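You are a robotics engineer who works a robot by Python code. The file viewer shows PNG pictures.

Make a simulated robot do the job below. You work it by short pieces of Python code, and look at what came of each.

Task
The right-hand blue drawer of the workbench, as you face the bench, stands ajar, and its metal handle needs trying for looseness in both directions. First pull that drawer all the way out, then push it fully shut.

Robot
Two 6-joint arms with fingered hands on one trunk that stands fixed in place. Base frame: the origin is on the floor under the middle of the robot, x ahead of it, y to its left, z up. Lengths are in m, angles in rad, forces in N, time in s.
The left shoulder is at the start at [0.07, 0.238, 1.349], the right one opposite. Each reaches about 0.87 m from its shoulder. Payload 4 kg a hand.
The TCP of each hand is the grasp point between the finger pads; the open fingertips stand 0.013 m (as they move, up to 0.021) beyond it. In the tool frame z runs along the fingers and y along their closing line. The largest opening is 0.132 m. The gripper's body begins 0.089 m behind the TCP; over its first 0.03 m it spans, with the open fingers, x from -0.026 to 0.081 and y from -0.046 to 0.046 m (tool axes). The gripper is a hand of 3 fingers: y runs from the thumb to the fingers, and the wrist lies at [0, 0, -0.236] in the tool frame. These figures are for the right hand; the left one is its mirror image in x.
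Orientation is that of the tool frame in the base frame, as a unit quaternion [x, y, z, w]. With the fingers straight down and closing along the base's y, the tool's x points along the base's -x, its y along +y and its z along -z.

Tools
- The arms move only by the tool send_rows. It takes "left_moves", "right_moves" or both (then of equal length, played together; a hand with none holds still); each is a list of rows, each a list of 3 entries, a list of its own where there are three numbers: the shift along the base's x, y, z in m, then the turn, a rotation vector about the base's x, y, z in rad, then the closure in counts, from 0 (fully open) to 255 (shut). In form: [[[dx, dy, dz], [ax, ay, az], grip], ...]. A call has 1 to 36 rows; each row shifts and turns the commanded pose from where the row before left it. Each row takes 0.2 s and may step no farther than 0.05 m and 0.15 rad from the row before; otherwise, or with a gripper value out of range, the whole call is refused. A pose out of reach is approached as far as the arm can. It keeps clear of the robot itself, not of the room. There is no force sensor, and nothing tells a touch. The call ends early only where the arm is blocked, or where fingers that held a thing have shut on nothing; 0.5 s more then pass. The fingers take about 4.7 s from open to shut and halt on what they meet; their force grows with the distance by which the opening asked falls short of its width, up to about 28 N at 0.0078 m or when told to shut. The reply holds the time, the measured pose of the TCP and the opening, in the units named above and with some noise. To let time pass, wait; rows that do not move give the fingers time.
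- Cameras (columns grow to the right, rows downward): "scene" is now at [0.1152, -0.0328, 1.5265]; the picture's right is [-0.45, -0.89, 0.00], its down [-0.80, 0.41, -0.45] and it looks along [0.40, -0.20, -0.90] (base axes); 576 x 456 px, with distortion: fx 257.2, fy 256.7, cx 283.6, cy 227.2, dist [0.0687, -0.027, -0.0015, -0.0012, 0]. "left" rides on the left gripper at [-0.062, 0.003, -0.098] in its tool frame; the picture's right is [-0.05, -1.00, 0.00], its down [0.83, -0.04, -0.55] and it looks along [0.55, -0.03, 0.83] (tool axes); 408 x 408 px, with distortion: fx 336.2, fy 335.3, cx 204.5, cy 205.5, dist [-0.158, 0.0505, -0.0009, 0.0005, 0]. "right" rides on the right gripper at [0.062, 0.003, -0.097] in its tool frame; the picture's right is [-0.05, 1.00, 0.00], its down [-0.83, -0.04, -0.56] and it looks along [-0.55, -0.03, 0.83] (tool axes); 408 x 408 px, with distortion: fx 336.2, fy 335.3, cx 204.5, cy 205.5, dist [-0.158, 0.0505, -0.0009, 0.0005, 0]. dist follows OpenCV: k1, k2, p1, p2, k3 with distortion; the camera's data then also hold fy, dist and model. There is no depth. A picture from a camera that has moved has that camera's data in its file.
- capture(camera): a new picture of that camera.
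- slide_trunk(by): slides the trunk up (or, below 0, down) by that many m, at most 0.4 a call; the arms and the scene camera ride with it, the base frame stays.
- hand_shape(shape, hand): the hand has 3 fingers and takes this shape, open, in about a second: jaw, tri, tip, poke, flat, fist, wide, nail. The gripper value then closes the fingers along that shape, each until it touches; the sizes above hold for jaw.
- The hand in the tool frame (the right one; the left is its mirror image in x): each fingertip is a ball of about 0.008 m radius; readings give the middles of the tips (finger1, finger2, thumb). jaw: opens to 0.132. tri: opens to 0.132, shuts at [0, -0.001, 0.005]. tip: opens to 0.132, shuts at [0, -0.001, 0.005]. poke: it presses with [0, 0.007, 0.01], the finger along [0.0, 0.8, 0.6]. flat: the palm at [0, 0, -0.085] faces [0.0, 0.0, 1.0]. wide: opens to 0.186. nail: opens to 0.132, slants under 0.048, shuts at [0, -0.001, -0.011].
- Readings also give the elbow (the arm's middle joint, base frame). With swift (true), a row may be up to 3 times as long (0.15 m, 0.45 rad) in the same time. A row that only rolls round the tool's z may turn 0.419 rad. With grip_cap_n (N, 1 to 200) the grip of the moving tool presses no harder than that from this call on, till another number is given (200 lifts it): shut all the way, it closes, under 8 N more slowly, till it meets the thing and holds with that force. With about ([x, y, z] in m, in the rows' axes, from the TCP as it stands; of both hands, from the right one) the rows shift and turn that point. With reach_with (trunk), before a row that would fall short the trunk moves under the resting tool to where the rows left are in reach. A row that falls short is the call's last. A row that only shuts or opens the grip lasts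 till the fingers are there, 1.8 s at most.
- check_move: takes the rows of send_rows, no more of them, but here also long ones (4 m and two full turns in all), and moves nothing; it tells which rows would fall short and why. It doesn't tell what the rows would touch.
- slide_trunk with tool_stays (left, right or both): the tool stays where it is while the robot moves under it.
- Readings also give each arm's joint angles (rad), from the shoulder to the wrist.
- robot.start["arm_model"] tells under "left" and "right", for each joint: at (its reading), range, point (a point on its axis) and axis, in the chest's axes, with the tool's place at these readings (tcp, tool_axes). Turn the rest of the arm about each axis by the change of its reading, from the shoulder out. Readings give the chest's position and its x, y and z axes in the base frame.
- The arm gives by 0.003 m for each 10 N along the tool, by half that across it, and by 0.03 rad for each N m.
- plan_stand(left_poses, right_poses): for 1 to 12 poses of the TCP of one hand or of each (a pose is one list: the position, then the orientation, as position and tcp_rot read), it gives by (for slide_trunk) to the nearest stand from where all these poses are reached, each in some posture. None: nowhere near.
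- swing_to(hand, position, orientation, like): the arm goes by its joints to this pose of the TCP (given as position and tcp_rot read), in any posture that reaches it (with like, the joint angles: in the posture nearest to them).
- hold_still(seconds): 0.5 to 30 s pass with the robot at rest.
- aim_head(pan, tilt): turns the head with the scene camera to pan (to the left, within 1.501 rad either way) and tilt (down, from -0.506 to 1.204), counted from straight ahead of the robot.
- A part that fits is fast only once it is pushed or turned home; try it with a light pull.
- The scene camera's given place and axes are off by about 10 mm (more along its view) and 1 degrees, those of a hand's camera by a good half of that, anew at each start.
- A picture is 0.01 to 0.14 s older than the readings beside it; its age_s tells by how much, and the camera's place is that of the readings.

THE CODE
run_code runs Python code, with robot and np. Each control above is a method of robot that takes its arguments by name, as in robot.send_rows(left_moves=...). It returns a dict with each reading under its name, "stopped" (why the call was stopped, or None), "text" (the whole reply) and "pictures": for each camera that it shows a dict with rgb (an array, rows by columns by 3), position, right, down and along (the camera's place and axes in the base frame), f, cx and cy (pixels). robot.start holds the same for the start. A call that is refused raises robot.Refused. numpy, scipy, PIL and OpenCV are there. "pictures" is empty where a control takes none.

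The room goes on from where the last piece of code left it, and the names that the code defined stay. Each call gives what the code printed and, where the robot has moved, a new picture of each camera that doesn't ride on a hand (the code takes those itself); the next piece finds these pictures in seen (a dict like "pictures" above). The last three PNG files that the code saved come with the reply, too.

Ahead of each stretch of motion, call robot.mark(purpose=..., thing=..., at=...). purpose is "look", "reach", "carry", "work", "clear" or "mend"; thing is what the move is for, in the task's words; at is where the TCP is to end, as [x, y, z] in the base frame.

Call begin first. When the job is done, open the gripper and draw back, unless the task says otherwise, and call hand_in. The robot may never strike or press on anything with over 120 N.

Request:
begin()

```text
The code runs in /workdir/runs/start0.
time_s: 0.0
left_position: [0.5449, 0.2375, 0.8851]
left_tcp_rot: [0.0, 1.0, 0.002, -0.001]
left_gripper_width: 0.1317
left_shape: jaw
left_fingertips: [[-0.0124, 0.0741, 0.0045], [0.0122, 0.0738, 0.0051], [0.0001, -0.075, 0.0041]]
left_joint angles: [0.428, 0.0, 0.0, 1.408, 0.0, -1.833, 1.571]
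left_elbow: [0.2296, 0.2377, 1.0657]
right_position: [0.3839, -0.3992, 0.9708]
right_tcp_rot: [0.0, 1.0, 0.0, -0.001]
right_gripper_width: 0.1318
right_shape: jaw
right_fingertips: [[0.0119, 0.0748, 0.0045], [-0.0126, 0.0737, 0.0047], [0.0004, -0.0751, 0.0036]]
right_joint angles: [-0.082, 0.956, 0.0, 2.063, -2.161, 1.772, 1.976]
right_elbow: [0.0835, -0.5011, 1.1608]
trunk travel left (down, up): [-0.794, 0.146]
chest position: [0.003, -0.0013, 1.3484]
chest axes: [[1.0, 0.0, -0.0022], [0.0, 1.0, 0.0008], [0.0022, -0.0008, 1.0]]
head pan, tilt: [-0.469, 1.107]
at 0 s; pictures: scene
```

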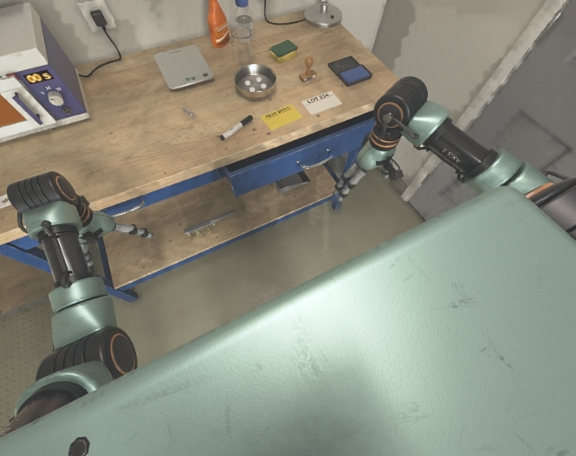

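```python
from PIL import Image
import cv2, json
print(robot.start.keys())
print(robot.start['arm_model'])
P={}
for c in ['scene','left','right']:
    r=robot.capture(camera=c)
    P[c]=r['pictures'][c]
    print({k:v for k,v in P[c].items() if k!='rgb'})
def save(p,name,scale=2,box=None):
    im=Image.fromarray(p['rgb'])
    if box: im=im.crop(box)
    im=im.resize((int(im.width*scale),int(im.height*scale)),Image.BICUBIC); im.save(name)
save(P['scene'],'s.png',5,(200,90,420,250))
save(P['left'],'l.png');save(P['right'],'r.png')
```

```text
dict_keys(['stopped', 'text', 'time_s', 'left_position', 'left_tcp_rot', 'left_gripper_width', 'left_shape', 'left_fingertips', 'left_joint angles', 'left_elbow', 'right_position', 'right_tcp_rot', 'right_gripper_width', 'right_shape', 'right_fingertips', 'right_joint angles', 'right_elbow', 'trunk travel left (down, up)', 'chest position', 'chest axes', 'head pan, tilt', 'pictures', 'arm_model'])
{'left': {'at': [0.42691, 0.0, 0.0, 1.40778, -0.00017, -1.83347, 1.57062], 'range': [[-1.15192, 2.96706], [-0.40143, 2.56563], [0.0, 0.0], [0.03491, 2.51327], [-2.86234, 2.86234], [-2.00713, 2.00713], [-3.00197, 3.00197]], 'point': [[0.067, 0.169, 0.0004], [0.067, 0.2388, 0.0004], [0.107, 0.2387, -0.0871], [0.2276, 0.2386, -0.2787], [0.3329, 0.2385, -0.281], [0.5398, 0.2386, -0.2246], [0.54, 0.2386, -0.2796]], 'axis': [[0.0, -1.0, 0.0008], [0.9094, 0.0004, 0.416], [0.0, 0.0, 0.0], [0.0, -1.0, 0.0009], [-0.9648, -0.0002, -0.2629], [0.0, -1.0, 0.0007], [-0.0034, 0.0007, 1.0]], 'slides': [False, False, False, False, False, False, False], 'tcp': [0.5406, 0.2384, -0.4609], 'tool_axes': [[-1.0, 0.0002, -0.0034], [0.0002, 1.0, -0.0007], [0.0034, -0.0007, -1.0]]}, 'right': {'at': [-0.08221, 0.95609, 0.0, 2.06315, -2.16142, 1.77099, 1.97536], 'range':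 [[-1.15192, 2.96706], [-0.40143, 2.56563], [0.0, 0.0], [0.03491, 2.51327], [-2.86234, 2.86234], [-2.00713, 2.00713], [-3.00197, 3.00197]], 'point': [[0.067, -0.1667, 0.0007], [0.067, -0.2365, 0.0008], [0.0626, -0.3151, -0.0544], [0.0821, -0.4985, -0.1857], [0.1858, -0.4811, -0.1816], [0.3789, -0.3982, -0.1385], [0.3791, -0.3983, -0.1935]], 'axis': [[0.0, -1.0, 0.0008], [-0.9968, 0.0001, 0.08], [0.0, 0.0, 0.0], [0.0653, -0.5761, 0.8148], [0.9002, 0.3863, 0.2009], [-0.394, 0.9191, -0.002], [0.0028, -0.001, -1.0]], 'slides': [False, False, False, False, False, False, False], 'tcp': [0.3796, -0.3985, -0.3749], 'tool_axes': [[-1.0, -0.0003, -0.0028], [-0.0003, 1.0, -0.001], [0.0028, -0.001, -1.0]]}}
{'position': array([ 0.1152, -0.0328,  1.5265]), 'right': array([-4.526e-01, -8.917e-01,  2.000e-04]), 'down': array([-0.7981,  0.405 , -0.446 ]), 'along': array([ 0.3976, -0.2021, -0.895 ]), 'f': 257.2, 'cx': 283.6, 'cy': 227.2, 'fy': 256.7, 'dist': array([ 0.0687, -0.027 , -0.0015, -0.0012,  0.    ]), 'model': 'radial', 'age_s': 0.032}
{'position': array([0.6077, 0.2407, 0.9824]), 'right': array([ 0.0511, -0.9987, -0.0027]), 'down': array([-0.8301, -0.044 ,  0.5558]), 'along': array([-0.5552, -0.0261, -0.8313]), 'f': 336.2, 'cx': 204.5, 'cy': 205.5, 'fy': 335.3, 'dist': array([-0.158 ,  0.0505, -0.0009,  0.0005,  0.    ]), 'model': 'radial', 'age_s': 0.022}
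{'position': array([ 0.3207, -0.3976,  1.0688]), 'right': array([0.0518, 0.9987, 0.001 ]), 'down': array([ 0.8326, -0.0438,  0.5521]), 'along': array([ 0.5514, -0.0277, -0.8337]), 'f': 336.2, 'cx': 204.5, 'cy': 205.5, 'fy': 335.3, 'dist': array([-0.158 ,  0.0505, -0.0009,  0.0005,  0.    ]), 'model': 'radial', 'age_s': 0.041}
at 0 s; pictures: s.png, l.png, r.png
```

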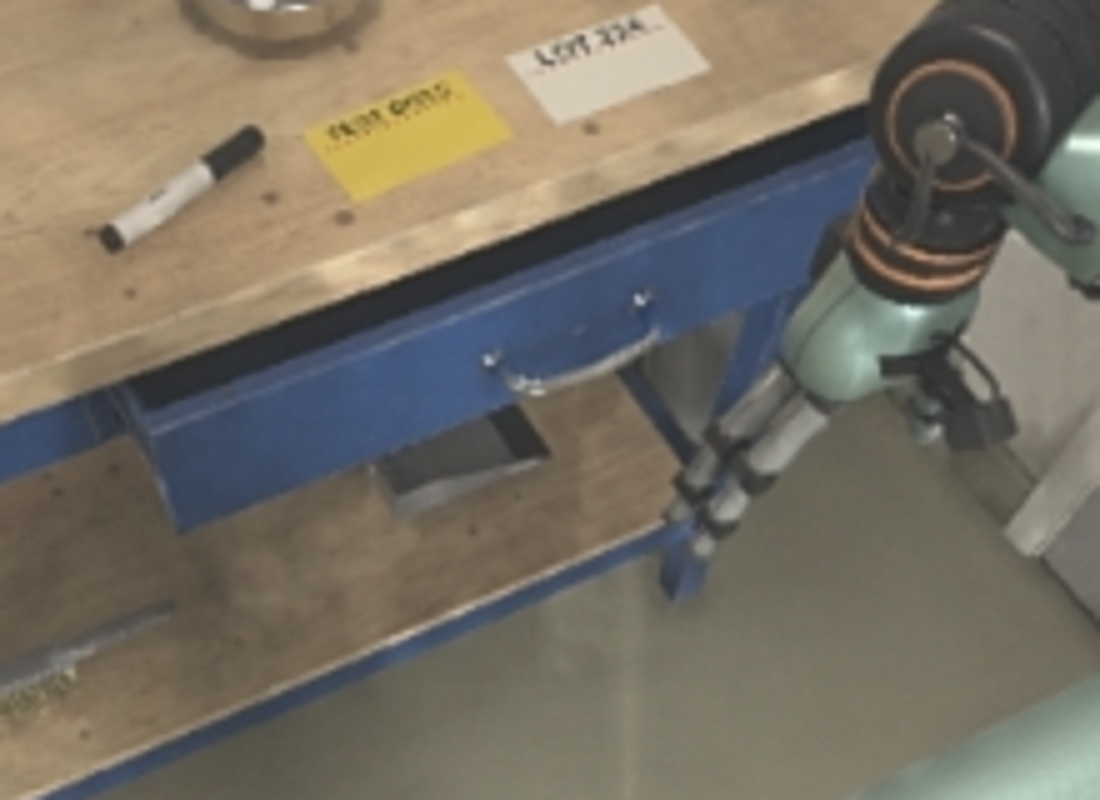

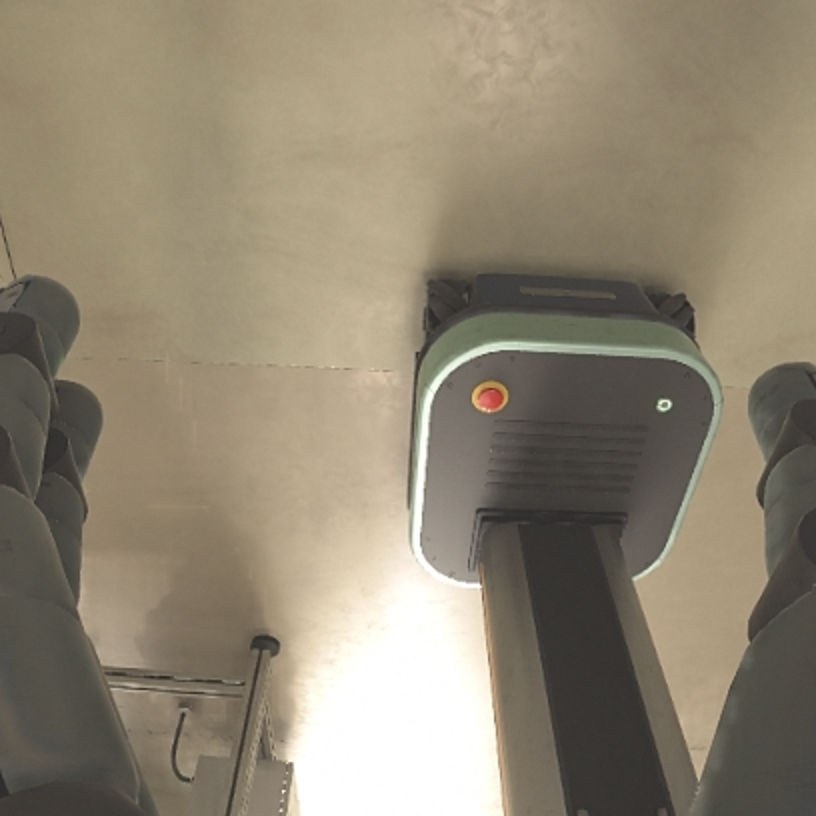

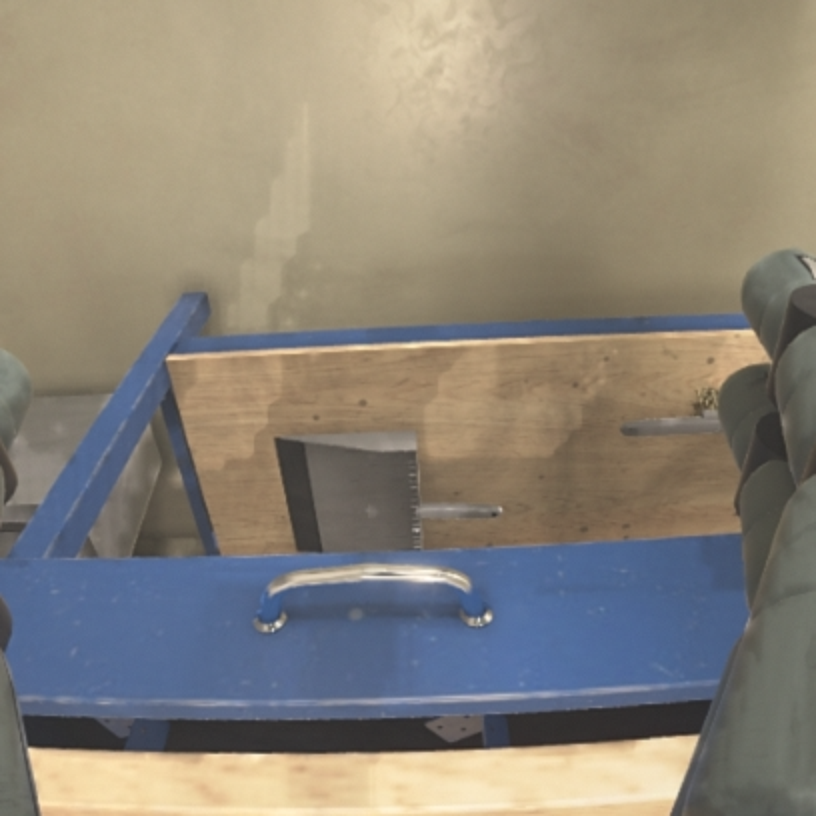

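```python
def ray(p,u,v):
    K=np.array([[p['f'],0,p['cx']],[0,p.get('fy',p['f']),p['cy']],[0,0,1]])
    x,y=cv2.undistortPoints(np.array([[[u,v]]],float),K,np.array(p['dist']))[0,0]
    d=x*np.array(p['right'])+y*np.array(p['down'])+np.array(p['along'])
    return np.array(p['position']),d/np.linalg.norm(d)
def tri(*rs):
    A=np.zeros((3,3));b=np.zeros(3)
    for o,d in rs:
        M=np.eye(3)-np.outer(d,d);A+=M;b+=M@o
    x=np.linalg.solve(A,b)
    return x,[np.linalg.norm(np.cross(x-o,d)) for o,d in rs]
def proj(p,X):
    X=np.atleast_2d(X)-np.array(p['position'])
    c=np.stack([X@np.array(p['right']),X@np.array(p['down']),X@np.array(p['along'])],1)
    K=np.array([[p['f'],0,p['cx']],[0,p.get('fy',p['f']),p['cy']],[0,0,1]])
    return cv2.projectPoints(c,np.zeros(3),np.zeros(3),K,np.array(p['dist']))[0][:,0]
def onplane(r,ax,val):
    o,d=r; return o+d*(val-o[ax])/d[ax]
np.set_printoptions(precision=4,suppress=True)
S=P['scene'];Rr=P['right']
def sc(u,v): return ray(S,200+u/5-.5,90+v/5-.5)
def rc(u,v): return ray(Rr,u/2-.5,v/2-.5)
print('foot L',tri(sc(490,360),rc(477,617)))
print('foot R',tri(sc(642,298),rc(270,622)))
print('corner L',tri(sc(525,386),rc(460,578)))
print('corner R',tri(sc(655,337),rc(282,583)))
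print('mid',tri(sc(595,368),rc(372,572)))
save(S,'s.png',12,(280,135,350,185))
save(Rr,'r.png',6,(110,260,270,380))
save(S,'s2.png',2.5)
```

```text
foot L (array([ 0.6653, -0.3704,  0.7854]), [np.float64(0.0033724706186473857), np.float64(0.0033724706186473684)])
foot R (array([ 0.6682, -0.5046,  0.7818]), [np.float64(0.004604232740340749), np.float64(0.0046042327403408734)])
corner L (array([ 0.6331, -0.3818,  0.7822]), [np.float64(0.0017320548209346406), np.float64(0.001732054820934683)])
corner R (array([ 0.6288, -0.4905,  0.7843]), [np.float64(0.003336890874202814), np.float64(0.0033368908742028576)])
mid (array([ 0.6236, -0.4353,  0.7833]), [np.float64(0.0018788147599263661), np.float64(0.0018788147599264138)])
at 0 s; pictures: s.png, r.png, s2.png
```

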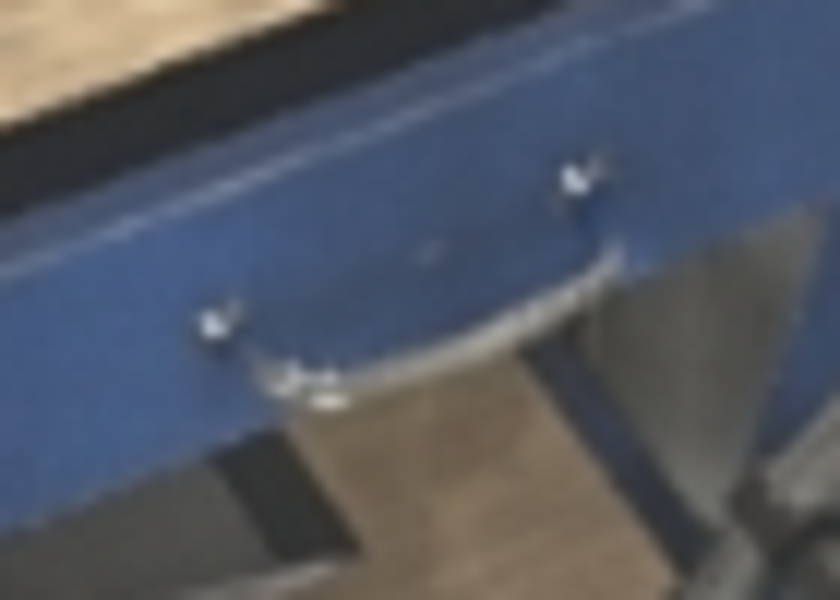

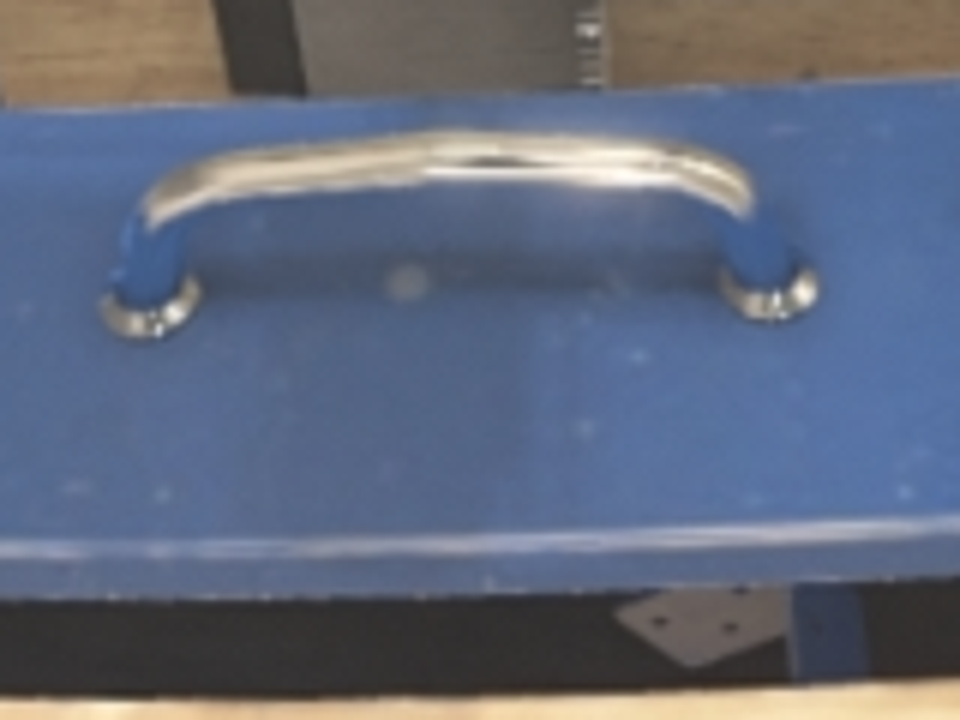

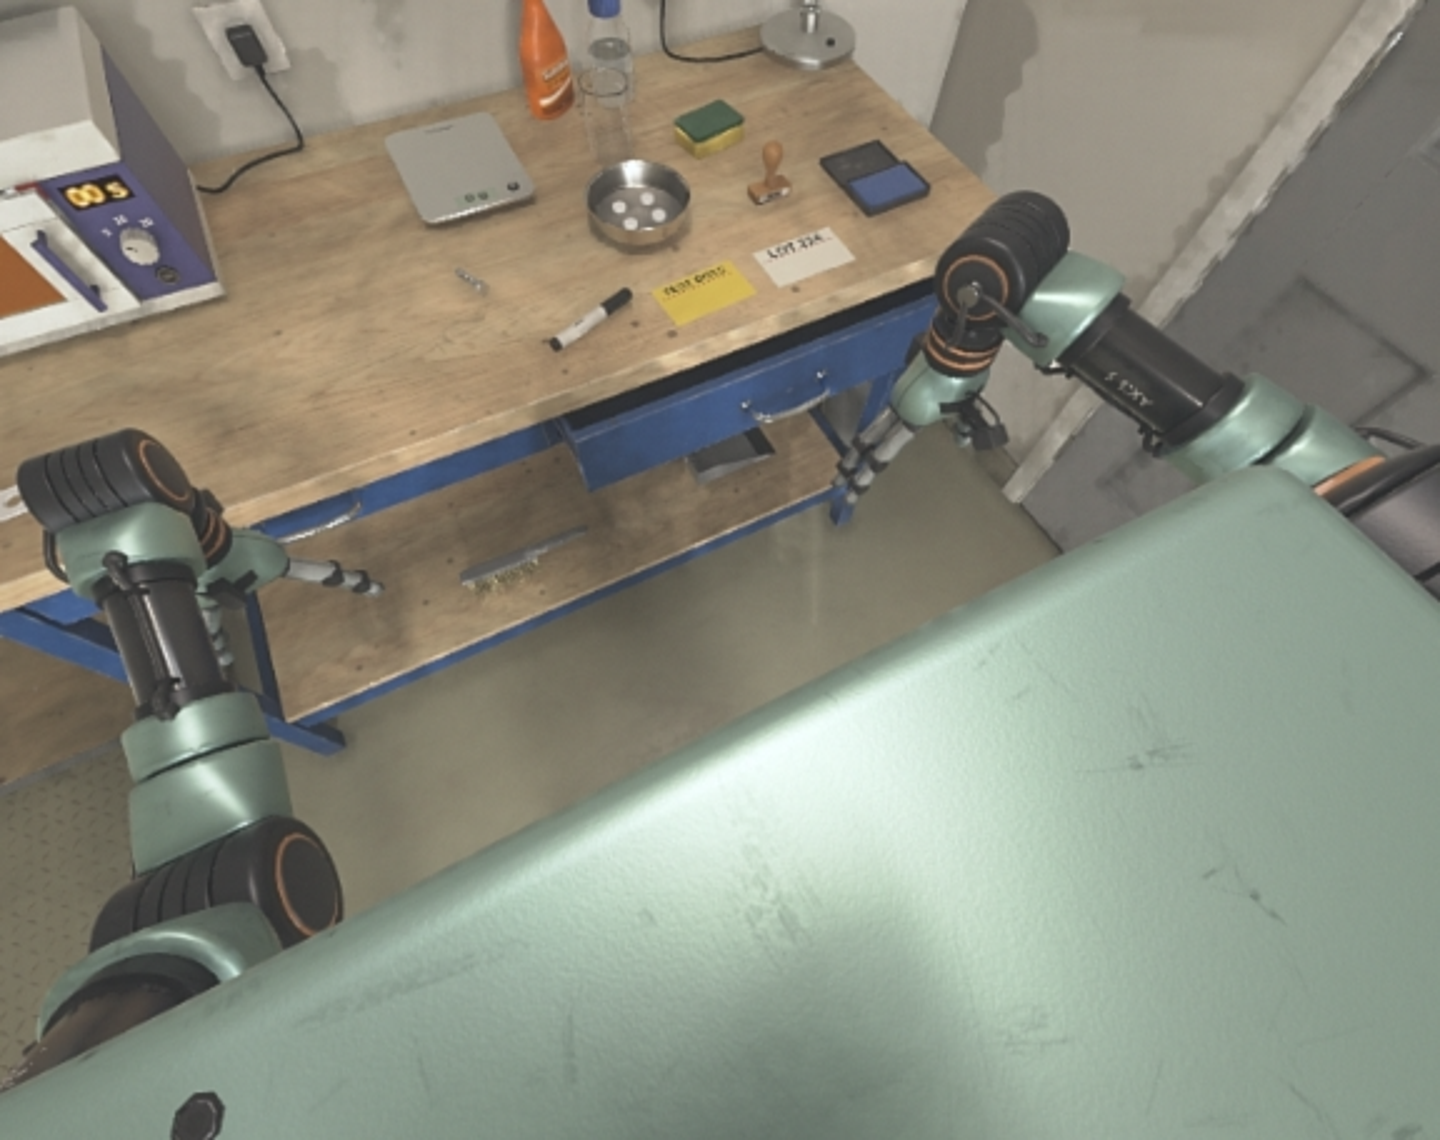

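```python
from scipy.spatial.transform import Rotation as Rot
from scipy.optimize import least_squares
def s2(u,v): return ray(S,u/2.5-.5,v/2.5-.5)
def head(a,b): d=b-a; return a,b,np.degrees(np.arctan2(-d[0],d[1]))
print('drawer top edge (right cam)',head(onplane(rc(30,703),2,.84),onplane(rc(710,682),2,.84)))
print('drawer bottom edge (right cam)',head(onplane(rc(20,559),2,.72),onplane(rc(735,534),2,.72)))
print('shelf edge (right cam)',head(onplane(rc(170,355),2,.2),onplane(rc(745,329),2,.2)))
print('drawer top edge (scene)',head(onplane(sc(860,157),2,.84),onplane(sc(155,430),2,.84)))
print('bench edge (scene)',head(onplane(s2(930,255),2,.9),onplane(s2(235,505),2,.9)))
print('bench back (scene)',head(onplane(s2(750,28),2,.9),onplane(s2(200,165),2,.9)))
print('drawer left corners',onplane(sc(155,430),0,.667),onplane(sc(181,533),0,.667))
print('drawer top/bottom rc',onplane(rc(372,701),0,.667),onplane(rc(372,551),0,.667))
AM=robot.start['arm_model']['right']
def fk(q,chest=np.array(robot.start['chest position'])):
    R=np.eye(3);t=np.zeros(3);pts=[]
    for i in range(7):
        p=np.array(AM['point'][i]);a=np.array(AM['axis'][i])
        pts.append(R@p+t+chest)
        Ri=Rot.from_rotvec(a*(q[i]-AM['at'][i])).as_matrix()
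        t=R@(p-Ri@p)+t;R=R@Ri
    return R@np.array(AM['tcp'])+t+chest,R@np.array(AM['tool_axes']).T,pts
lo=np.array([r[0] for r in AM['range']])-1e-6;hi=np.array([r[1] for r in AM['range']])+1e-6
def ik(p,R,q0,dz=0):
    ch=np.array(robot.start['chest position'])+[0,0,dz]
    def f(q):
        a,b,_=fk(q,ch);return np.r_[a-p,0.3*Rot.from_matrix(b@R.T).as_rotvec()]
    s=least_squares(f,np.clip(q0,lo+1e-7,hi-1e-7),bounds=(lo,hi));return s.x,np.linalg.norm(s.fun),fk(s.x,ch)[2][3]
def ori(tilt,up=1,yaw=0):
    z=np.array([np.cos(tilt),0,-np.sin(tilt)]);y=up*np.array([np.sin(tilt),0,np.cos(tilt)])
    return Rot.from_euler('z',yaw).as_matrix()@np.stack([np.cross(y,z),y,z],1)
q0=np.array(robot.start['right_joint angles']);p0=np.array(robot.start['right_position']);R0=Rot.from_quat(robot.start['right_tcp_rot'])
for dz in (-0.1,-0.2):
  for tilt in (0,0.35):
    for up in (1,-1):
        Rg=ori(tilt,up);rv=(Rot.from_matrix(Rg)*R0.inv()).as_rotvec()
        q=q0.copy();ps=p0+[0,0,dz];pg=np.array([0.53,-0.435,0.785]);mx=0;me=0
        for s in np.linspace(0,1,21):
            qn,e,_=ik(ps+(pg-ps)*s,(Rot.from_rotvec(rv*s)*R0).as_matrix(),q,dz);mx=max(mx,abs(qn-q).max());q=qn;me=max(me,e)
        print('dz',dz,'tilt',tilt,'up',up,'maxstep %.2f err %.3f'%(mx,me),q)
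        for x in (0.62,0.70,0.6,0.5,0.4,0.3,0.22):
            q,e,el=ik(np.array([x,-0.435,0.785]),Rg,q,dz);print('    ',x,q.round(2),round(e,3),el.round(2))
```

```text
drawer top edge (right cam) (array([ 0.6841, -0.6609,  0.84  ]), array([ 0.6773, -0.2347,  0.84  ]), np.float64(0.9106311645725068))
drawer bottom edge (right cam) (array([ 0.6738, -0.7213,  0.72  ]), array([ 0.6731, -0.1737,  0.72  ]), np.float64(0.07408578965250641))
shelf edge (right cam) (array([ 0.7741, -0.7801,  0.2   ]), array([0.7734, 0.0792, 0.2   ]), np.float64(0.050807647295655595))
drawer top edge (scene) (array([ 0.6635, -0.6741,  0.84  ]), array([ 0.6689, -0.1182,  0.84  ]), np.float64(-0.5597391943590997))
bench edge (scene) (array([ 0.693 , -0.6719,  0.9   ]), array([0.7025, 0.2597, 0.9   ]), np.float64(-0.5847673268177497))
bench back (scene) (array([ 1.3146, -0.7216,  0.9   ]), array([1.3361, 0.1979, 0.9   ]), np.float64(-1.3376488696896875))
drawer left corners [ 0.667  -0.1179  0.8424] [ 0.667  -0.1146  0.723 ]
drawer top/bottom rc [ 0.667  -0.4374  0.8471] [ 0.667  -0.4425  0.7244]
dz -0.1 tilt 0 up 1 maxstep 0.28 err 0.006 [-0.2213  0.4527  0.      1.2446  0.1887  0.5318  0.2808]
     0.62 [ 0.09  0.38  0.    0.94 -0.07  0.54  0.44] 0.0 [ 0.13 -0.36  0.96]
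     0.7 [ 0.55  0.32  0.    0.3  -0.24  0.76  0.45] 0.002 [ 0.25 -0.34  1.  ]
     0.6 [ 0.02  0.4   0.    1.03 -0.02  0.53  0.41] 0.0 [ 0.11 -0.36  0.95]
     0.5 [-0.32  0.48  0.    1.31  0.27  0.55  0.22] 0.0 [ 0.01 -0.38  0.97]
     0.4 [-0.61  0.54  0.    1.46  0.47  0.7   0.09] 0.0 [-0.06 -0.4   1.01]
     0.3 [-0.85  0.56  0.    1.51  0.53  0.9   0.04] 0.0 [-0.11 -0.41  1.05]
     0.22 [-0.99  0.54  0.    1.47  0.51  1.08  0.06] 0.0 [-0.14 -0.4   1.07]
dz -0.1 tilt 0 up -1 maxstep 1.95 err 0.089 [-0.2513  0.4533  0.      1.3024 -2.8621 -0.4902  0.196 ]
     0.62 [-0.01  0.36  0.    1.17 -2.86 -0.36  0.1 ] 0.039 [ 0.1  -0.35  0.95]
     0.7 [ 0.24  0.27  0.    0.93 -2.86 -0.33 -0.  ] 0.06 [ 0.17 -0.32  0.96]
     0.6 [-0.07  0.38  0.    1.21 -2.86 -0.38  0.12] 0.033 [ 0.08 -0.36  0.95]
     0.5 [-0.32  0.48  0.    1.32 -2.86 -0.55  0.22] 0.001 [ 0.01 -0.38  0.97]
     0.4 [-0.61  0.54  0.    1.46 -2.67 -0.7   0.09] 0.0 [-0.06 -0.4   1.01]
     0.3 [-0.85  0.56  0.    1.51 -2.61 -0.9   0.04] 0.0 [-0.11 -0.41  1.05]
     0.22 [-0.99  0.54  0.    1.47 -2.63 -1.08  0.06] 0.0 [-0.14 -0.4   1.07]
dz -0.1 tilt 0.35 up 1 maxstep 0.16 err 0.002 [-0.316   0.5959  0.      1.5603 -2.1098  0.0263  2.7061]
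     0.62 [ 0.    0.47  0.    1.31 -1.89  0.17  2.34] 0.0 [ 0.1  -0.38  0.96]
     0.7 [ 0.31  0.38  0.    0.95 -1.6   0.23  1.9 ] 0.0 [ 0.19 -0.36  0.98]
     0.6 [-0.07  0.5   0.    1.36 -1.78  0.14  2.26] 0.003 [ 0.08 -0.39  0.97]
     0.5 [-0.42  0.64  0.    1.63 -1.5  -0.04  2.14] 0.001 [-0.01 -0.43  1.  ]
     0.4 [-0.77  0.78  0.    1.79 -1.85 -0.3   2.6 ] 0.0 [-0.07 -0.46  1.06]
     0.3 [-1.08  0.85  0.    1.85 -1.99 -0.58  2.76] 0.0 [-0.1  -0.48  1.12]
     0.22 [-1.15  0.71  0.    1.73 -2.32 -0.72  2.98] 0.022 [-0.14 -0.45  1.12]
dz -0.1 tilt 0.35 up -1 maxstep 0.23 err 0.039 [-0.3213  0.5952  0.      1.5756 -2.7276  0.0358  0.1818]
     0.62 [ 0.    0.47  0.    1.31 -1.91  0.17 -0.78] 0.0 [ 0.1  -0.38  0.96]
     0.7 [ 0.31  0.38  0.    0.95 -1.6   0.23 -1.23] 0.0 [ 0.19 -0.36  0.98]
     0.6 [-0.07  0.5   0.    1.37 -1.85  0.14 -0.8 ] 0.002 [ 0.08 -0.39  0.97]
     0.5 [-0.42  0.64  0.    1.63 -1.66 -0.04 -0.84] 0.002 [-0.01 -0.43  1.  ]
     0.4 [-0.77  0.78  0.    1.79 -1.86 -0.3  -0.54] 0.0 [-0.07 -0.46  1.06]
     0.3 [-1.08  0.85  0.    1.85 -1.99 -0.58 -0.39] 0.0 [-0.1  -0.48  1.12]
     0.22 [-1.15  0.71  0.    1.73 -2.32 -0.72 -0.16] 0.022 [-0.14 -0.45  1.12]
dz -0.2 tilt 0 up 1 maxstep 1.83 err 0.028 [-0.3981  0.6673 -0.      1.6728  0.8553  0.3219 -0.1999]
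     0.62 [-0.07  0.52 -0.    1.43  0.17  0.2   0.35] 0.0 [ 0.08 -0.4   0.87]
     0.7 [ 0.23  0.42 -0.    1.12 -0.37  0.26  0.76] 0.0 [ 0.17 -0.37  0.87]
     0.6 [-0.14  0.55 -0.    1.49  0.36  0.21  0.2 ] 0.0 [ 0.06 -0.41  0.87]
     0.5 [-0.51  0.72 -0.    1.73  0.97  0.4  -0.28] 0.0 [-0.02 -0.45  0.92]
     0.4 [-0.88  0.88 -0.    1.88  1.14  0.71 -0.36] 0.0 [-0.07 -0.49  1.  ]
     0.3 [-1.15  0.9  -0.    1.89  1.05  0.98 -0.3 ] 0.007 [-0.1  -0.49  1.04]
     0.22 [-1.15  0.7  -0.    1.72  0.74  1.12 -0.1 ] 0.04 [-0.14 -0.44  1.02]
dz -0.2 tilt 0 up -1 maxstep 2.12 err 0.098 [-0.3981  0.667   0.      1.6728 -2.2865 -0.3216 -0.2001]
     0.62 [-0.09  0.52  0.    1.48 -2.73 -0.17  0.12] 0.01 [ 0.07 -0.4   0.87]
     0.7 [ 0.16  0.38  0.    1.27 -2.84 -0.1   0.08] 0.035 [ 0.15 -0.36  0.86]
     0.6 [-0.14  0.55  0.    1.49 -2.78 -0.21  0.2 ] 0.0 [ 0.06 -0.41  0.87]
     0.5 [-0.51  0.72  0.    1.73 -2.17 -0.4  -0.28] 0.0 [-0.02 -0.45  0.92]
     0.4 [-0.88  0.88  0.    1.88 -2.   -0.71 -0.36] 0.0 [-0.07 -0.49  1.  ]
     0.3 [-1.15  0.9   0.    1.89 -2.09 -0.98 -0.3 ] 0.007 [-0.1  -0.49  1.04]
     0.22 [-1.15  0.7   0.    1.72 -2.4  -1.12 -0.1 ] 0.04 [-0.14 -0.44  1.02]
dz -0.2 tilt 0.35 up 1 maxstep 0.83 err 0.039 [-0.4842  0.9336  0.      1.7862 -1.2853 -0.1266  2.202 ]
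     0.62 [-0.05  0.65  0.    1.58 -2.34  0.3   2.99] 0.017 [ 0.09 -0.43  0.89]
     0.7 [ 0.23  0.49  0.    1.35 -2.41  0.4   2.87] 0.0 [ 0.16 -0.39  0.88]
     0.6 [-0.12  0.7   0.    1.61 -2.3   0.25  3.  ] 0.023 [ 0.07 -0.44  0.9 ]
     0.5 [-0.61  1.05  0.    1.96 -0.72 -0.34  1.73] 0.0 [ 0.   -0.52  1.  ]
     0.4 [-1.15  1.46  0.    2.09 -1.2  -0.9   2.44] 0.015 [ 0.05 -0.56  1.11]
     0.3 [-1.15  0.99  0.    2.05 -1.64 -0.74  2.46] 0.059 [-0.08 -0.51  1.05]
     0.22 [-1.15  0.74  0.    1.84 -2.19 -0.79  2.85] 0.098 [-0.13 -0.45  1.03]
dz -0.2 tilt 0.35 up -1 maxstep 0.14 err 0.041 [-0.3585  0.8788  0.      1.8077 -2.8623  0.2171  0.607 ]
     0.62 [-0.07  0.65  0.    1.65 -2.62  0.35  0.14] 0.0 [ 0.08 -0.43  0.89]
     0.7 [ 0.23  0.49  0.    1.35 -2.41  0.4  -0.27] 0.0 [ 0.16 -0.39  0.88]
     0.6 [-0.15  0.7   0.    1.71 -2.71  0.32  0.28] 0.001 [ 0.06 -0.44  0.9 ]
     0.5 [-0.42  0.92  0.    1.81 -2.86  0.16  0.64] 0.05 [ 0.02 -0.49  0.96]
     0.4 [-1.15  1.46  0.    2.09 -1.2  -0.9  -0.7 ] 0.015 [ 0.05 -0.56  1.11]
     0.3 [-1.15  0.99  0.    2.05 -1.64 -0.74 -0.68] 0.059 [-0.08 -0.51  1.05]
     0.22 [-1.15  0.74  0.    1.84 -2.19 -0.79 -0.29] 0.098 [-0.13 -0.45  1.03]
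at 0 s; pictures: none, as the robot has not moved
```

```python
print('left handle',onplane(s2(315,528),2,.783),onplane(s2(352,497),2,.783))
Rg=ori(0,1);qg=Rot.from_matrix(Rg).as_quat();print(qg)
print(robot.plan_stand(right_poses=[[x,-0.435,0.783,*qg] for x in (0.71,0.62,0.4,0.25)])['text'])
for dz in (-0.11,-0.12,-0.13):
    rv=(Rot.from_matrix(Rg)*R0.inv()).as_rotvec()
    q=q0.copy();ps=p0+[0,0,dz];pg=np.array([0.55,-0.435,0.785])
    print(dz)
    for s in np.linspace(0,1,17):
        q,e,_=ik(ps+(pg-ps)*s,(Rot.from_rotvec(rv*s)*R0).as_matrix(),q,dz)
        if dz==-0.12: print(round(s,2),q.round(2),round(e,3))
    q1=q.copy()
    for x in (0.62,0.69,0.71,0.6,0.5,0.4,0.3,0.22):
        q,e,el=ik(np.array([x,-0.435,0.785]),Rg,q,dz);print('    ',x,q.round(2),round(e,3),el.round(2))
    if dz==-0.12:
        for s in np.linspace(0,1,9): print('joint-linear',fk(q0+(q1-q0)*s)[0]+[0,0,dz])
```

```text
left handle [0.7316 0.2313 0.783 ] [0.7587 0.1781 0.783 ]
[0.5 0.5 0.5 0.5]
by: None
-0.11
     0.62 [ 0.07  0.39  0.    1.01 -0.06  0.5   0.44] 0.0 [ 0.12 -0.36  0.95]
     0.69 [ 0.39  0.33  0.    0.58 -0.22  0.62  0.49] 0.0 [ 0.21 -0.34  0.97]
     0.71 [ 0.52  0.32  0.    0.38 -0.25  0.69  0.47] 0.003 [ 0.25 -0.34  0.99]
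     0.6 [-0.    0.41  0.    1.08  0.    0.49  0.41] 0.0 [ 0.1  -0.37  0.95]
     0.5 [-0.34  0.49  0.    1.36  0.32  0.53  0.2 ] 0.0 [ 0.01 -0.39  0.96]
     0.4 [-0.63  0.56  0.    1.51  0.52  0.68  0.05] 0.0 [-0.07 -0.41  1.  ]
     0.3 [-0.88  0.59  0.    1.56  0.58  0.89  0.01] 0.0 [-0.12 -0.42  1.05]
     0.22 [-1.03  0.57  0.    1.52  0.55  1.07  0.03] 0.0 [-0.15 -0.41  1.07]
-0.12
0.0 [-0.07  0.93  0.    2.05 -2.18  1.79  1.96] 0.0
0.06 [-0.16  1.07  0.    2.04 -2.05  1.55  2.05] 0.0
0.12 [-0.27  1.22  0.    2.02 -1.93  1.28  2.13] 0.0
0.19 [-0.41  1.39  0.    2.   -1.82  0.97  2.2 ] 0.0
0.25 [-0.54  1.52  0.    1.96 -1.71  0.68  2.24] 0.003
0.31 [-0.62  1.56  0.    1.93 -1.64  0.49  2.25] 0.005
0.38 [-0.68  1.56  0.    1.9  -1.56  0.32  2.22] 0.005
0.44 [-0.7   1.49  0.    1.87 -1.46  0.22  2.13] 0.001
0.5 [-0.62  1.32  0.    1.83 -1.43  0.24  2.02] 0.001
0.56 [-0.57  1.17  0.    1.79 -1.34  0.23  1.89] 0.0
0.62 [-0.52  1.05  0.    1.74 -1.16  0.21  1.67] 0.0
0.69 [-0.47  0.93  0.    1.68 -0.9   0.2   1.38] 0.0
0.75 [-0.42  0.82  0.    1.62 -0.58  0.21  1.05] 0.0
0.81 [-0.37  0.73  0.    1.55 -0.29  0.25  0.75] 0.0
0.88 [-0.32  0.63  0.    1.47 -0.07  0.3   0.53] 0.0
0.94 [-0.26  0.55  0.    1.39  0.09  0.38  0.38] 0.0
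1.0 [-0.2   0.47  0.    1.29  0.2   0.46  0.28] 0.0
     0.62 [ 0.05  0.4   0.    1.06 -0.04  0.46  0.44] 0.0 [ 0.11 -0.36  0.94]
     0.69 [ 0.35  0.34  0.    0.69 -0.22  0.56  0.51] 0.0 [ 0.2  -0.35  0.96]
     0.71 [ 0.47  0.33  0.    0.5  -0.25  0.63  0.5 ] 0.001 [ 0.24 -0.34  0.97]
     0.6 [-0.03  0.42  0.    1.14  0.02  0.45  0.4 ] 0.0 [ 0.09 -0.37  0.94]
     0.5 [-0.36  0.51  0.    1.41  0.36  0.5   0.16] 0.0 [ 0.   -0.4   0.96]
     0.4 [-0.66  0.59  0.    1.56  0.58  0.67  0.01] 0.0 [-0.07 -0.42  1.  ]
     0.3 [-0.91  0.62  0.    1.6   0.63  0.88 -0.02] 0.0 [-0.12 -0.42  1.04]
     0.22 [-1.06  0.59  0.    1.56  0.59  1.07  0.01] 0.0 [-0.15 -0.42  1.07]
joint-linear [ 0.3824 -0.3998  0.8535]
joint-linear [ 0.3855 -0.3256  0.8381]
joint-linear [ 0.3997 -0.2637  0.8515]
joint-linear [ 0.4282 -0.2283  0.8824]
joint-linear [ 0.468  -0.2273  0.9141]
joint-linear [ 0.5108 -0.2602  0.9289]
joint-linear [ 0.5454 -0.3169  0.9138]
joint-linear [ 0.5607 -0.3814  0.8642]
joint-linear [ 0.55  -0.435  0.785]
-0.13
     0.62 [ 0.03  0.42  0.    1.12 -0.03  0.42  0.44] 0.0 [ 0.11 -0.37  0.93]
     0.69 [ 0.32  0.35  0.    0.77 -0.22  0.51  0.53] 0.0 [ 0.19 -0.35  0.94]
     0.71 [ 0.43  0.34  0.    0.61 -0.26  0.57  0.53] 0.0 [ 0.22 -0.34  0.96]
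     0.6 [-0.05  0.44  0.    1.19  0.04  0.42  0.4 ] 0.0 [ 0.09 -0.37  0.93]
     0.5 [-0.38  0.53  0.    1.46  0.42  0.48  0.13] 0.0 [-0.   -0.4   0.95]
     0.4 [-0.68  0.62  0.    1.6   0.64  0.66 -0.03] 0.0 [-0.07 -0.42  1.  ]
     0.3 [-0.94  0.65  0.    1.64  0.68  0.88 -0.06] 0.0 [-0.12 -0.43  1.04]
     0.22 [-1.1   0.62  0.    1.61  0.63  1.07 -0.02] 0.0 [-0.15 -0.42  1.07]
at 0 s; pictures: scene
```

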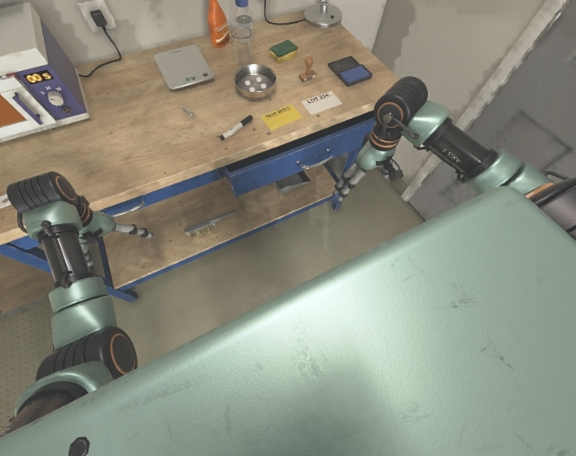

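```python
def ps_(xs,R):
    q=Rot.from_matrix(R).as_quat()
    return robot.plan_stand(right_poses=[[x,-0.435,0.783,*q] for x in xs])['text']
for tilt in (0,0.2,0.4,0.6):
    R=ori(tilt,1)
    print('tilt',tilt,[(x,ps_([x],R)) for x in (0.74,0.72,0.62,0.5,0.4,0.35,0.3,0.25)])
    print('   ranges',[(x,ps_([0.735,0.6,0.5,x],R)) for x in (0.45,0.4,0.35,0.3,0.25)])
save(S,'s.png',7,(90,150,250,240))
```

```text
tilt 0 [(0.74, 'by: -0.4'), (0.72, 'by: -0.4'), (0.62, 'by: -0.3'), (0.5, 'by: -0.2'), (0.4, 'by: -0.1'), (0.35, 'by: -0.1'), (0.3, 'by: -0.1'), (0.25, 'by: -0.1')]
   ranges [(0.45, 'by: -0.2'), (0.4, 'by: -0.2'), (0.35, 'by: -0.2'), (0.3, 'by: None'), (0.25, 'by: None')]
tilt 0.2 [(0.74, 'by: -0.4'), (0.72, 'by: -0.3'), (0.62, 'by: -0.2'), (0.5, 'by: -0.1'), (0.4, 'by: -0.1'), (0.35, 'by: -0.1'), (0.3, 'by: -0.1'), (0.25, 'by: -0.1')]
   ranges [(0.45, 'by: -0.2'), (0.4, 'by: -0.2'), (0.35, 'by: None'), (0.3, 'by: None'), (0.25, 'by: None')]
tilt 0.4 [(0.74, 'by: -0.4'), (0.72, 'by: -0.3'), (0.62, 'by: -0.2'), (0.5, 'by: -0.1'), (0.4, 'by: -0.1'), (0.35, 'by: -0.1'), (0.3, 'by: 0.0'), (0.25, 'by: 0.0')]
   ranges [(0.45, 'by: None'), (0.4, 'by: None'), (0.35, 'by: None'), (0.3, 'by: None'), (0.25, 'by: None')]
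tilt 0.6 [(0.74, 'by: -0.4'), (0.72, 'by: -0.3'), (0.62, 'by: -0.2'), (0.5, 'by: -0.1'), (0.4, 'by: 0.0'), (0.35, 'by: 0.0'), (0.3, 'by: 0.0'), (0.25, 'by: 0.0')]
   ranges [(0.45, 'by: -0.7'), (0.4, 'by: None'), (0.35, 'by: None'), (0.3, 'by: None'), (0.25, 'by: None')]
at 0 s; pictures: scene, s.png
```

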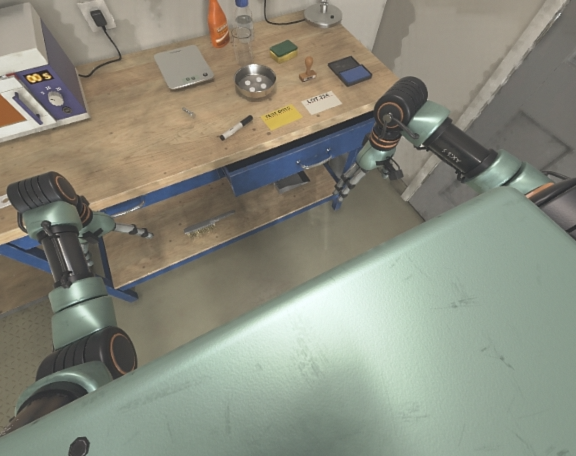

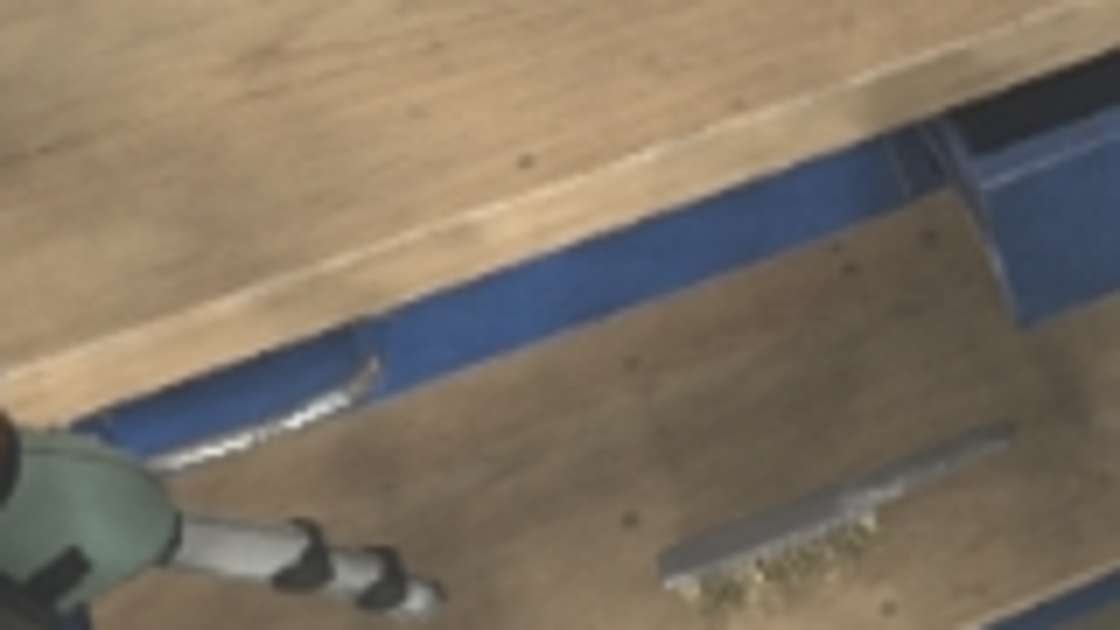

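```python
def s7(u,v): return ray(S,90+u/7-.5,150+v/7-.5)
print('left drawer bottom edge',onplane(s7(905,200),2,.723),onplane(s7(400,395),2,.723),'right',onplane(s7(1020,328),2,.723))
dz=-0.155
pg=np.array([0.555,-0.435,0.785])
q1=ik(pg,Rg,np.array([-0.2,0.47,0,1.29,0.2,0.46,0.28]),dz)[0]
q=q1
for x in (0.62,0.72,0.74,0.75,0.6,0.5,0.4,0.35,0.3,0.25):
    q,e,el=ik(np.array([x,-0.435,0.785]),Rg,q,dz);print('    ',x,q.round(2),round(e,3),el.round(2))
ps=p0+[0,0,dz]
rv=(Rot.from_matrix(Rg)*R0.inv()).as_rotvec()
for bul in ([0,0,0],[0.03,0.06,-0.02],[0.03,0.08,-0.03],[0.0,0.08,-0.04]):
    q=q0.copy();print(bul)
    for s in np.linspace(0,1,17):
        p=ps+(pg-ps)*s+np.array(bul)*4*s*(1-s)
        q,e,_=ik(p,(Rot.from_rotvec(rv*s)*R0).as_matrix(),q,dz)
        print('  ',p.round(3),q.round(2),round(e,3))
```

```text
left drawer bottom edge [ 0.7718 -0.0884  0.723 ] [0.7687 0.1833 0.723 ] right [ 0.6668 -0.1125  0.723 ]
     0.62 [-0.02  0.45  0.    1.24  0.02  0.34  0.44] 0.0 [ 0.1  -0.38  0.91]
     0.72 [ 0.4   0.35  0.    0.74 -0.3   0.47  0.6 ] 0.0 [ 0.21 -0.35  0.93]
     0.74 [ 0.52  0.33  0.    0.56 -0.32  0.54  0.57] 0.0 [ 0.25 -0.34  0.95]
     0.75 [ 0.61  0.32  0.    0.41 -0.33  0.6   0.54] 0.0 [ 0.27 -0.34  0.96]
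     0.6 [-0.09  0.47  0.    1.31  0.12  0.34  0.36] 0.0 [ 0.08 -0.38  0.91]
     0.5 [-0.43  0.59  0.    1.56  0.58  0.43  0.01] 0.0 [-0.01 -0.42  0.94]
     0.4 [-0.75  0.69  0.    1.7   0.8   0.65 -0.14] 0.0 [-0.08 -0.44  0.99]
     0.35 [-0.89  0.72  0.    1.74  0.83  0.77 -0.16] 0.0 [-0.1  -0.45  1.02]
     0.3 [-1.02  0.73  0.    1.75  0.82  0.9  -0.15] 0.0 [-0.12 -0.45  1.04]
     0.25 [-1.13  0.72  0.    1.73  0.78  1.01 -0.12] 0.0 [-0.14 -0.45  1.06]
[0, 0, 0]
   [ 0.384 -0.399  0.816] [-0.07  0.93  0.    2.05 -2.18  1.79  1.96] 0.0
   [ 0.395 -0.401  0.814] [-0.15  1.08  0.    2.04 -2.04  1.55  2.06] 0.0
   [ 0.405 -0.404  0.812] [-0.27  1.24  0.    2.02 -1.92  1.27  2.14] 0.0
   [ 0.416 -0.406  0.81 ] [-0.43  1.45  0.    2.   -1.78  0.93  2.21] 0.001
   [ 0.427 -0.408  0.808] [-0.54  1.56  0.    1.97 -1.69  0.68  2.25] 0.006
   [ 0.437 -0.41   0.806] [-0.59  1.57  0.    1.93 -1.63  0.52  2.25] 0.01
   [ 0.448 -0.413  0.804] [-0.65  1.57  0.    1.9  -1.55  0.35  2.23] 0.011
   [ 0.459 -0.415  0.802] [-0.71  1.56  0.    1.88 -1.4   0.19  2.12] 0.008
   [ 0.469 -0.417  0.8  ] [-0.7   1.48  0.    1.86 -1.25  0.12  1.97] 0.004
   [ 0.48  -0.419  0.798] [-0.64  1.32  0.    1.84 -1.16  0.13  1.83] 0.001
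   [ 0.491 -0.422  0.797] [-0.57  1.16  0.    1.8  -1.06  0.14  1.67] 0.001
   [ 0.502 -0.424  0.795] [-0.51  1.03  0.    1.75 -0.81  0.14  1.39] 0.001
   [ 0.512 -0.426  0.793] [-0.46  0.92  0.    1.7  -0.47  0.15  1.02] 0.0
   [ 0.523 -0.428  0.791] [-0.41  0.81  0.    1.64 -0.15  0.18  0.69] 0.0
   [ 0.534 -0.431  0.789] [-0.36  0.71  0.    1.58  0.08  0.22  0.45] 0.0
   [ 0.544 -0.433  0.787] [-0.3   0.61  0.    1.51  0.24  0.29  0.29] 0.0
   [ 0.555 -0.435  0.785] [-0.24  0.53  0.    1.44  0.35  0.36  0.19] 0.0
[0.03, 0.06, -0.02]
   [ 0.384 -0.399  0.816] [-0.07  0.93  0.    2.05 -2.18  1.79  1.96] 0.0
   [ 0.402 -0.387  0.809] [-0.09  0.94  0.    2.03 -2.14  1.66  2.03] 0.0
   [ 0.418 -0.377  0.803] [-0.12  0.95  0.    2.02 -2.11  1.51  2.09] 0.0
   [ 0.434 -0.369  0.798] [-0.16  0.96  0.    2.   -2.08  1.36  2.15] 0.0
   [ 0.449 -0.363  0.793] [-0.2   0.97  0.    1.98 -2.06  1.21  2.2 ] 0.0
   [ 0.463 -0.359  0.789] [-0.24  0.97  0.    1.96 -2.05  1.06  2.24] 0.0
   [ 0.476 -0.356  0.786] [-0.27  0.96  0.    1.94 -2.04  0.91  2.27] 0.0
   [ 0.488 -0.356  0.783] [-0.3   0.94  0.    1.91 -2.03  0.77  2.3 ] 0.0
   [ 0.499 -0.357  0.78 ] [-0.33  0.9   0.    1.88 -2.02  0.64  2.31] 0.0
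   [ 0.51  -0.36   0.779] [-0.34  0.86  0.    1.84 -1.98  0.51  2.29] 0.0
   [ 0.519 -0.365  0.778] [-0.35  0.81  0.    1.8  -1.91  0.4   2.24] 0.0
   [ 0.527 -0.372  0.777] [-0.35  0.76  0.    1.75 -1.77  0.29  2.11] 0.0
   [ 0.535 -0.381  0.778] [-0.34  0.7   0.    1.7  -1.45  0.2   1.82] 0.0
   [ 0.541 -0.392  0.779] [-0.32  0.65  0.    1.64 -0.84  0.16  1.24] 0.0
   [ 0.547 -0.404  0.78 ] [-0.3   0.61  0.    1.57 -0.2   0.19  0.63] 0.0
   [ 0.551 -0.419  0.782] [-0.27  0.56  0.    1.51  0.15  0.27  0.33] 0.0
   [ 0.555 -0.435  0.785] [-0.24  0.53  0.    1.44  0.35  0.36  0.19] 0.0
[0.03, 0.08, -0.03]
   [ 0.384 -0.399  0.816] [-0.07  0.93  0.    2.05 -2.18  1.79  1.96] 0.0
   [ 0.402 -0.383  0.807] [-0.08  0.91  0.    2.04 -2.17  1.68  2.02] 0.0
   [ 0.418 -0.369  0.799] [-0.11  0.9   0.    2.02 -2.16  1.55  2.08] 0.0
   [ 0.434 -0.357  0.792] [-0.14  0.89  0.    2.01 -2.15  1.41  2.14] 0.0
   [ 0.449 -0.348  0.786] [-0.18  0.88  0.    2.   -2.14  1.27  2.19] 0.0
   [ 0.463 -0.342  0.78 ] [-0.21  0.87  0.    1.98 -2.14  1.12  2.23] 0.0
   [ 0.476 -0.338  0.776] [-0.25  0.85  0.    1.96 -2.13  0.98  2.27] 0.0
   [ 0.488 -0.336  0.773] [-0.28  0.83  0.    1.93 -2.13  0.83  2.3 ] 0.0
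   [ 0.499 -0.337  0.77 ] [-0.3   0.8   0.    1.89 -2.11  0.69  2.31] 0.0
   [ 0.51  -0.341  0.769] [-0.32  0.76  0.    1.85 -2.08  0.56  2.3 ] 0.0
   [ 0.519 -0.347  0.768] [-0.33  0.72  0.    1.81 -2.01  0.43  2.26] 0.0
   [ 0.527 -0.355  0.769] [-0.33  0.68  0.    1.76 -1.87  0.31  2.15] 0.0
   [ 0.535 -0.366  0.77 ] [-0.33  0.64  0.    1.7  -1.57  0.21  1.88] 0.0
   [ 0.541 -0.38   0.772] [-0.31  0.61  0.    1.64 -0.95  0.16  1.3 ] 0.0
   [ 0.547 -0.396  0.776] [-0.3   0.58  0.    1.57 -0.25  0.19  0.65] 0.0
   [ 0.551 -0.414  0.78 ] [-0.27  0.55  0.    1.51  0.14  0.27  0.32] 0.0
   [ 0.555 -0.435  0.785] [-0.24  0.53  0.    1.44  0.35  0.36  0.19] 0.0
[0.0, 0.08, -0.04]
   [ 0.384 -0.399  0.816] [-0.07  0.93  0.    2.05 -2.18  1.79  1.96] 0.0
   [ 0.395 -0.383  0.804] [-0.12  0.95  0.    2.06 -2.15  1.64  2.04] 0.0
   [ 0.405 -0.369  0.794] [-0.18  0.96  0.    2.06 -2.13  1.48  2.12] 0.0
   [ 0.416 -0.357  0.786] [-0.24  0.97  0.    2.06 -2.11  1.31  2.19] 0.0
   [ 0.427 -0.348  0.778] [-0.29  0.98  0.    2.05 -2.11  1.15  2.24] 0.0
   [ 0.437 -0.342  0.772] [-0.34  0.97  0.    2.03 -2.12  0.99  2.29] 0.0
   [ 0.448 -0.338  0.767] [-0.38  0.95  0.    2.01 -2.12  0.85  2.33] 0.0
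   [ 0.459 -0.336  0.763] [-0.41  0.91  0.    1.98 -2.13  0.71  2.35] 0.0
   [ 0.469 -0.337  0.76 ] [-0.43  0.87  0.    1.94 -2.12  0.58  2.35] 0.0
   [ 0.48  -0.341  0.759] [-0.44  0.82  0.    1.9  -2.08  0.46  2.33] 0.0
   [ 0.491 -0.347  0.759] [-0.43  0.76  0.    1.85 -1.98  0.35  2.25] 0.0
   [ 0.502 -0.355  0.76 ] [-0.42  0.71  0.    1.79 -1.79  0.24  2.08] 0.0
   [ 0.512 -0.366  0.763] [-0.4   0.66  0.    1.73 -1.37  0.17  1.69] 0.0
   [ 0.523 -0.38   0.766] [-0.37  0.62  0.    1.66 -0.66  0.15  1.03] 0.0
   [ 0.534 -0.396  0.771] [-0.34  0.58  0.    1.59 -0.11  0.2   0.52] 0.0
   [ 0.544 -0.414  0.778] [-0.29  0.55  0.    1.52  0.18  0.28  0.29] 0.0
   [ 0.555 -0.435  0.785] [-0.24  0.53  0.    1.44  0.35  0.36  0.19] 0.0
at 0 s; pictures: none, as the robot has not moved
```

```python
N=20
ss=np.linspace(0,1,N+1)
idx=[0,1,3,4,5,6]
def qpath(c):
    c=c.reshape(3,6);Q=q0+np.outer(ss,q1-q0)
    for k in range(3): Q[:,idx]+=np.outer(np.sin((k+1)*np.pi*ss),c[k])
    return Q
def cost(c):
    Q=qpath(c);F=[fk(q) for q in Q]
    p=np.array([f[0] for f in F]);R=Rot.from_matrix(np.array([f[1] for f in F]))
    return np.r_[np.diff(Q,axis=0).ravel(),12*np.diff(p,axis=0).ravel(),1.5*(R[1:]*R[:-1].inv()).as_rotvec().ravel()]
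sol=least_squares(cost,np.zeros(18));Q=qpath(sol.x)
F=[fk(q) for q in Q];PP=np.array([f[0] for f in F])+[0,0,dz];RR=Rot.from_matrix(np.array([f[1] for f in F]))
for i in range(N+1): print(PP[i].round(3),Q[i].round(2),0 if i==0 else round((RR[i]*RR[i-1].inv()).magnitude(),3))
```

```text
[ 0.382 -0.4    0.819] [-0.08  0.96  0.    2.06 -2.16  1.77  1.98] 0
[ 0.393 -0.4    0.812] [-0.09  1.    0.    2.   -2.06  1.66  1.94] 0.09
[ 0.405 -0.402  0.808] [-0.1   1.04  0.    1.93 -1.96  1.55  1.91] 0.093
[ 0.416 -0.404  0.805] [-0.12  1.07  0.    1.87 -1.86  1.44  1.87] 0.097
[ 0.427 -0.406  0.803] [-0.14  1.1   0.    1.8  -1.75  1.34  1.82] 0.102
[ 0.437 -0.409  0.802] [-0.16  1.12  0.    1.74 -1.63  1.24  1.76] 0.106
[ 0.446 -0.411  0.8  ] [-0.18  1.13  0.    1.68 -1.51  1.15  1.69] 0.11
[ 0.455 -0.412  0.798] [-0.21  1.13  0.    1.63 -1.39  1.06  1.61] 0.114
[ 0.464 -0.414  0.796] [-0.24  1.12  0.    1.58 -1.26  0.98  1.52] 0.118
[ 0.472 -0.416  0.794] [-0.27  1.1   0.    1.54 -1.13  0.9   1.43] 0.121
[ 0.48  -0.418  0.792] [-0.3   1.07  0.    1.51 -1.    0.82  1.33] 0.124
[ 0.488 -0.42   0.79 ] [-0.32  1.03  0.    1.49 -0.88  0.75  1.23] 0.126
[ 0.495 -0.422  0.788] [-0.34  0.98  0.    1.48 -0.75  0.68  1.13] 0.126
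[ 0.502 -0.424  0.787] [-0.34  0.92  0.    1.47 -0.62  0.61  1.02] 0.125
[ 0.51  -0.426  0.786] [-0.35  0.87  0.    1.46 -0.49  0.56  0.91] 0.123
[ 0.517 -0.428  0.786] [-0.34  0.81  0.    1.46 -0.36  0.51  0.8 ] 0.119
[ 0.525 -0.43   0.787] [-0.33  0.75  0.    1.46 -0.22  0.47  0.69] 0.114
[ 0.532 -0.432  0.788] [-0.31  0.69  0.    1.46 -0.08  0.43  0.57] 0.109
[ 0.54  -0.434  0.788] [-0.29  0.64  0.    1.45  0.06  0.4   0.44] 0.105
[ 0.548 -0.435  0.788] [-0.27  0.58  0.    1.45  0.2   0.38  0.32] 0.1
[ 0.555 -0.435  0.785] [-0.24  0.53  0.    1.44  0.35  0.36  0.19] 0.095
at 0 s; pictures: none, as the robot has not moved
```

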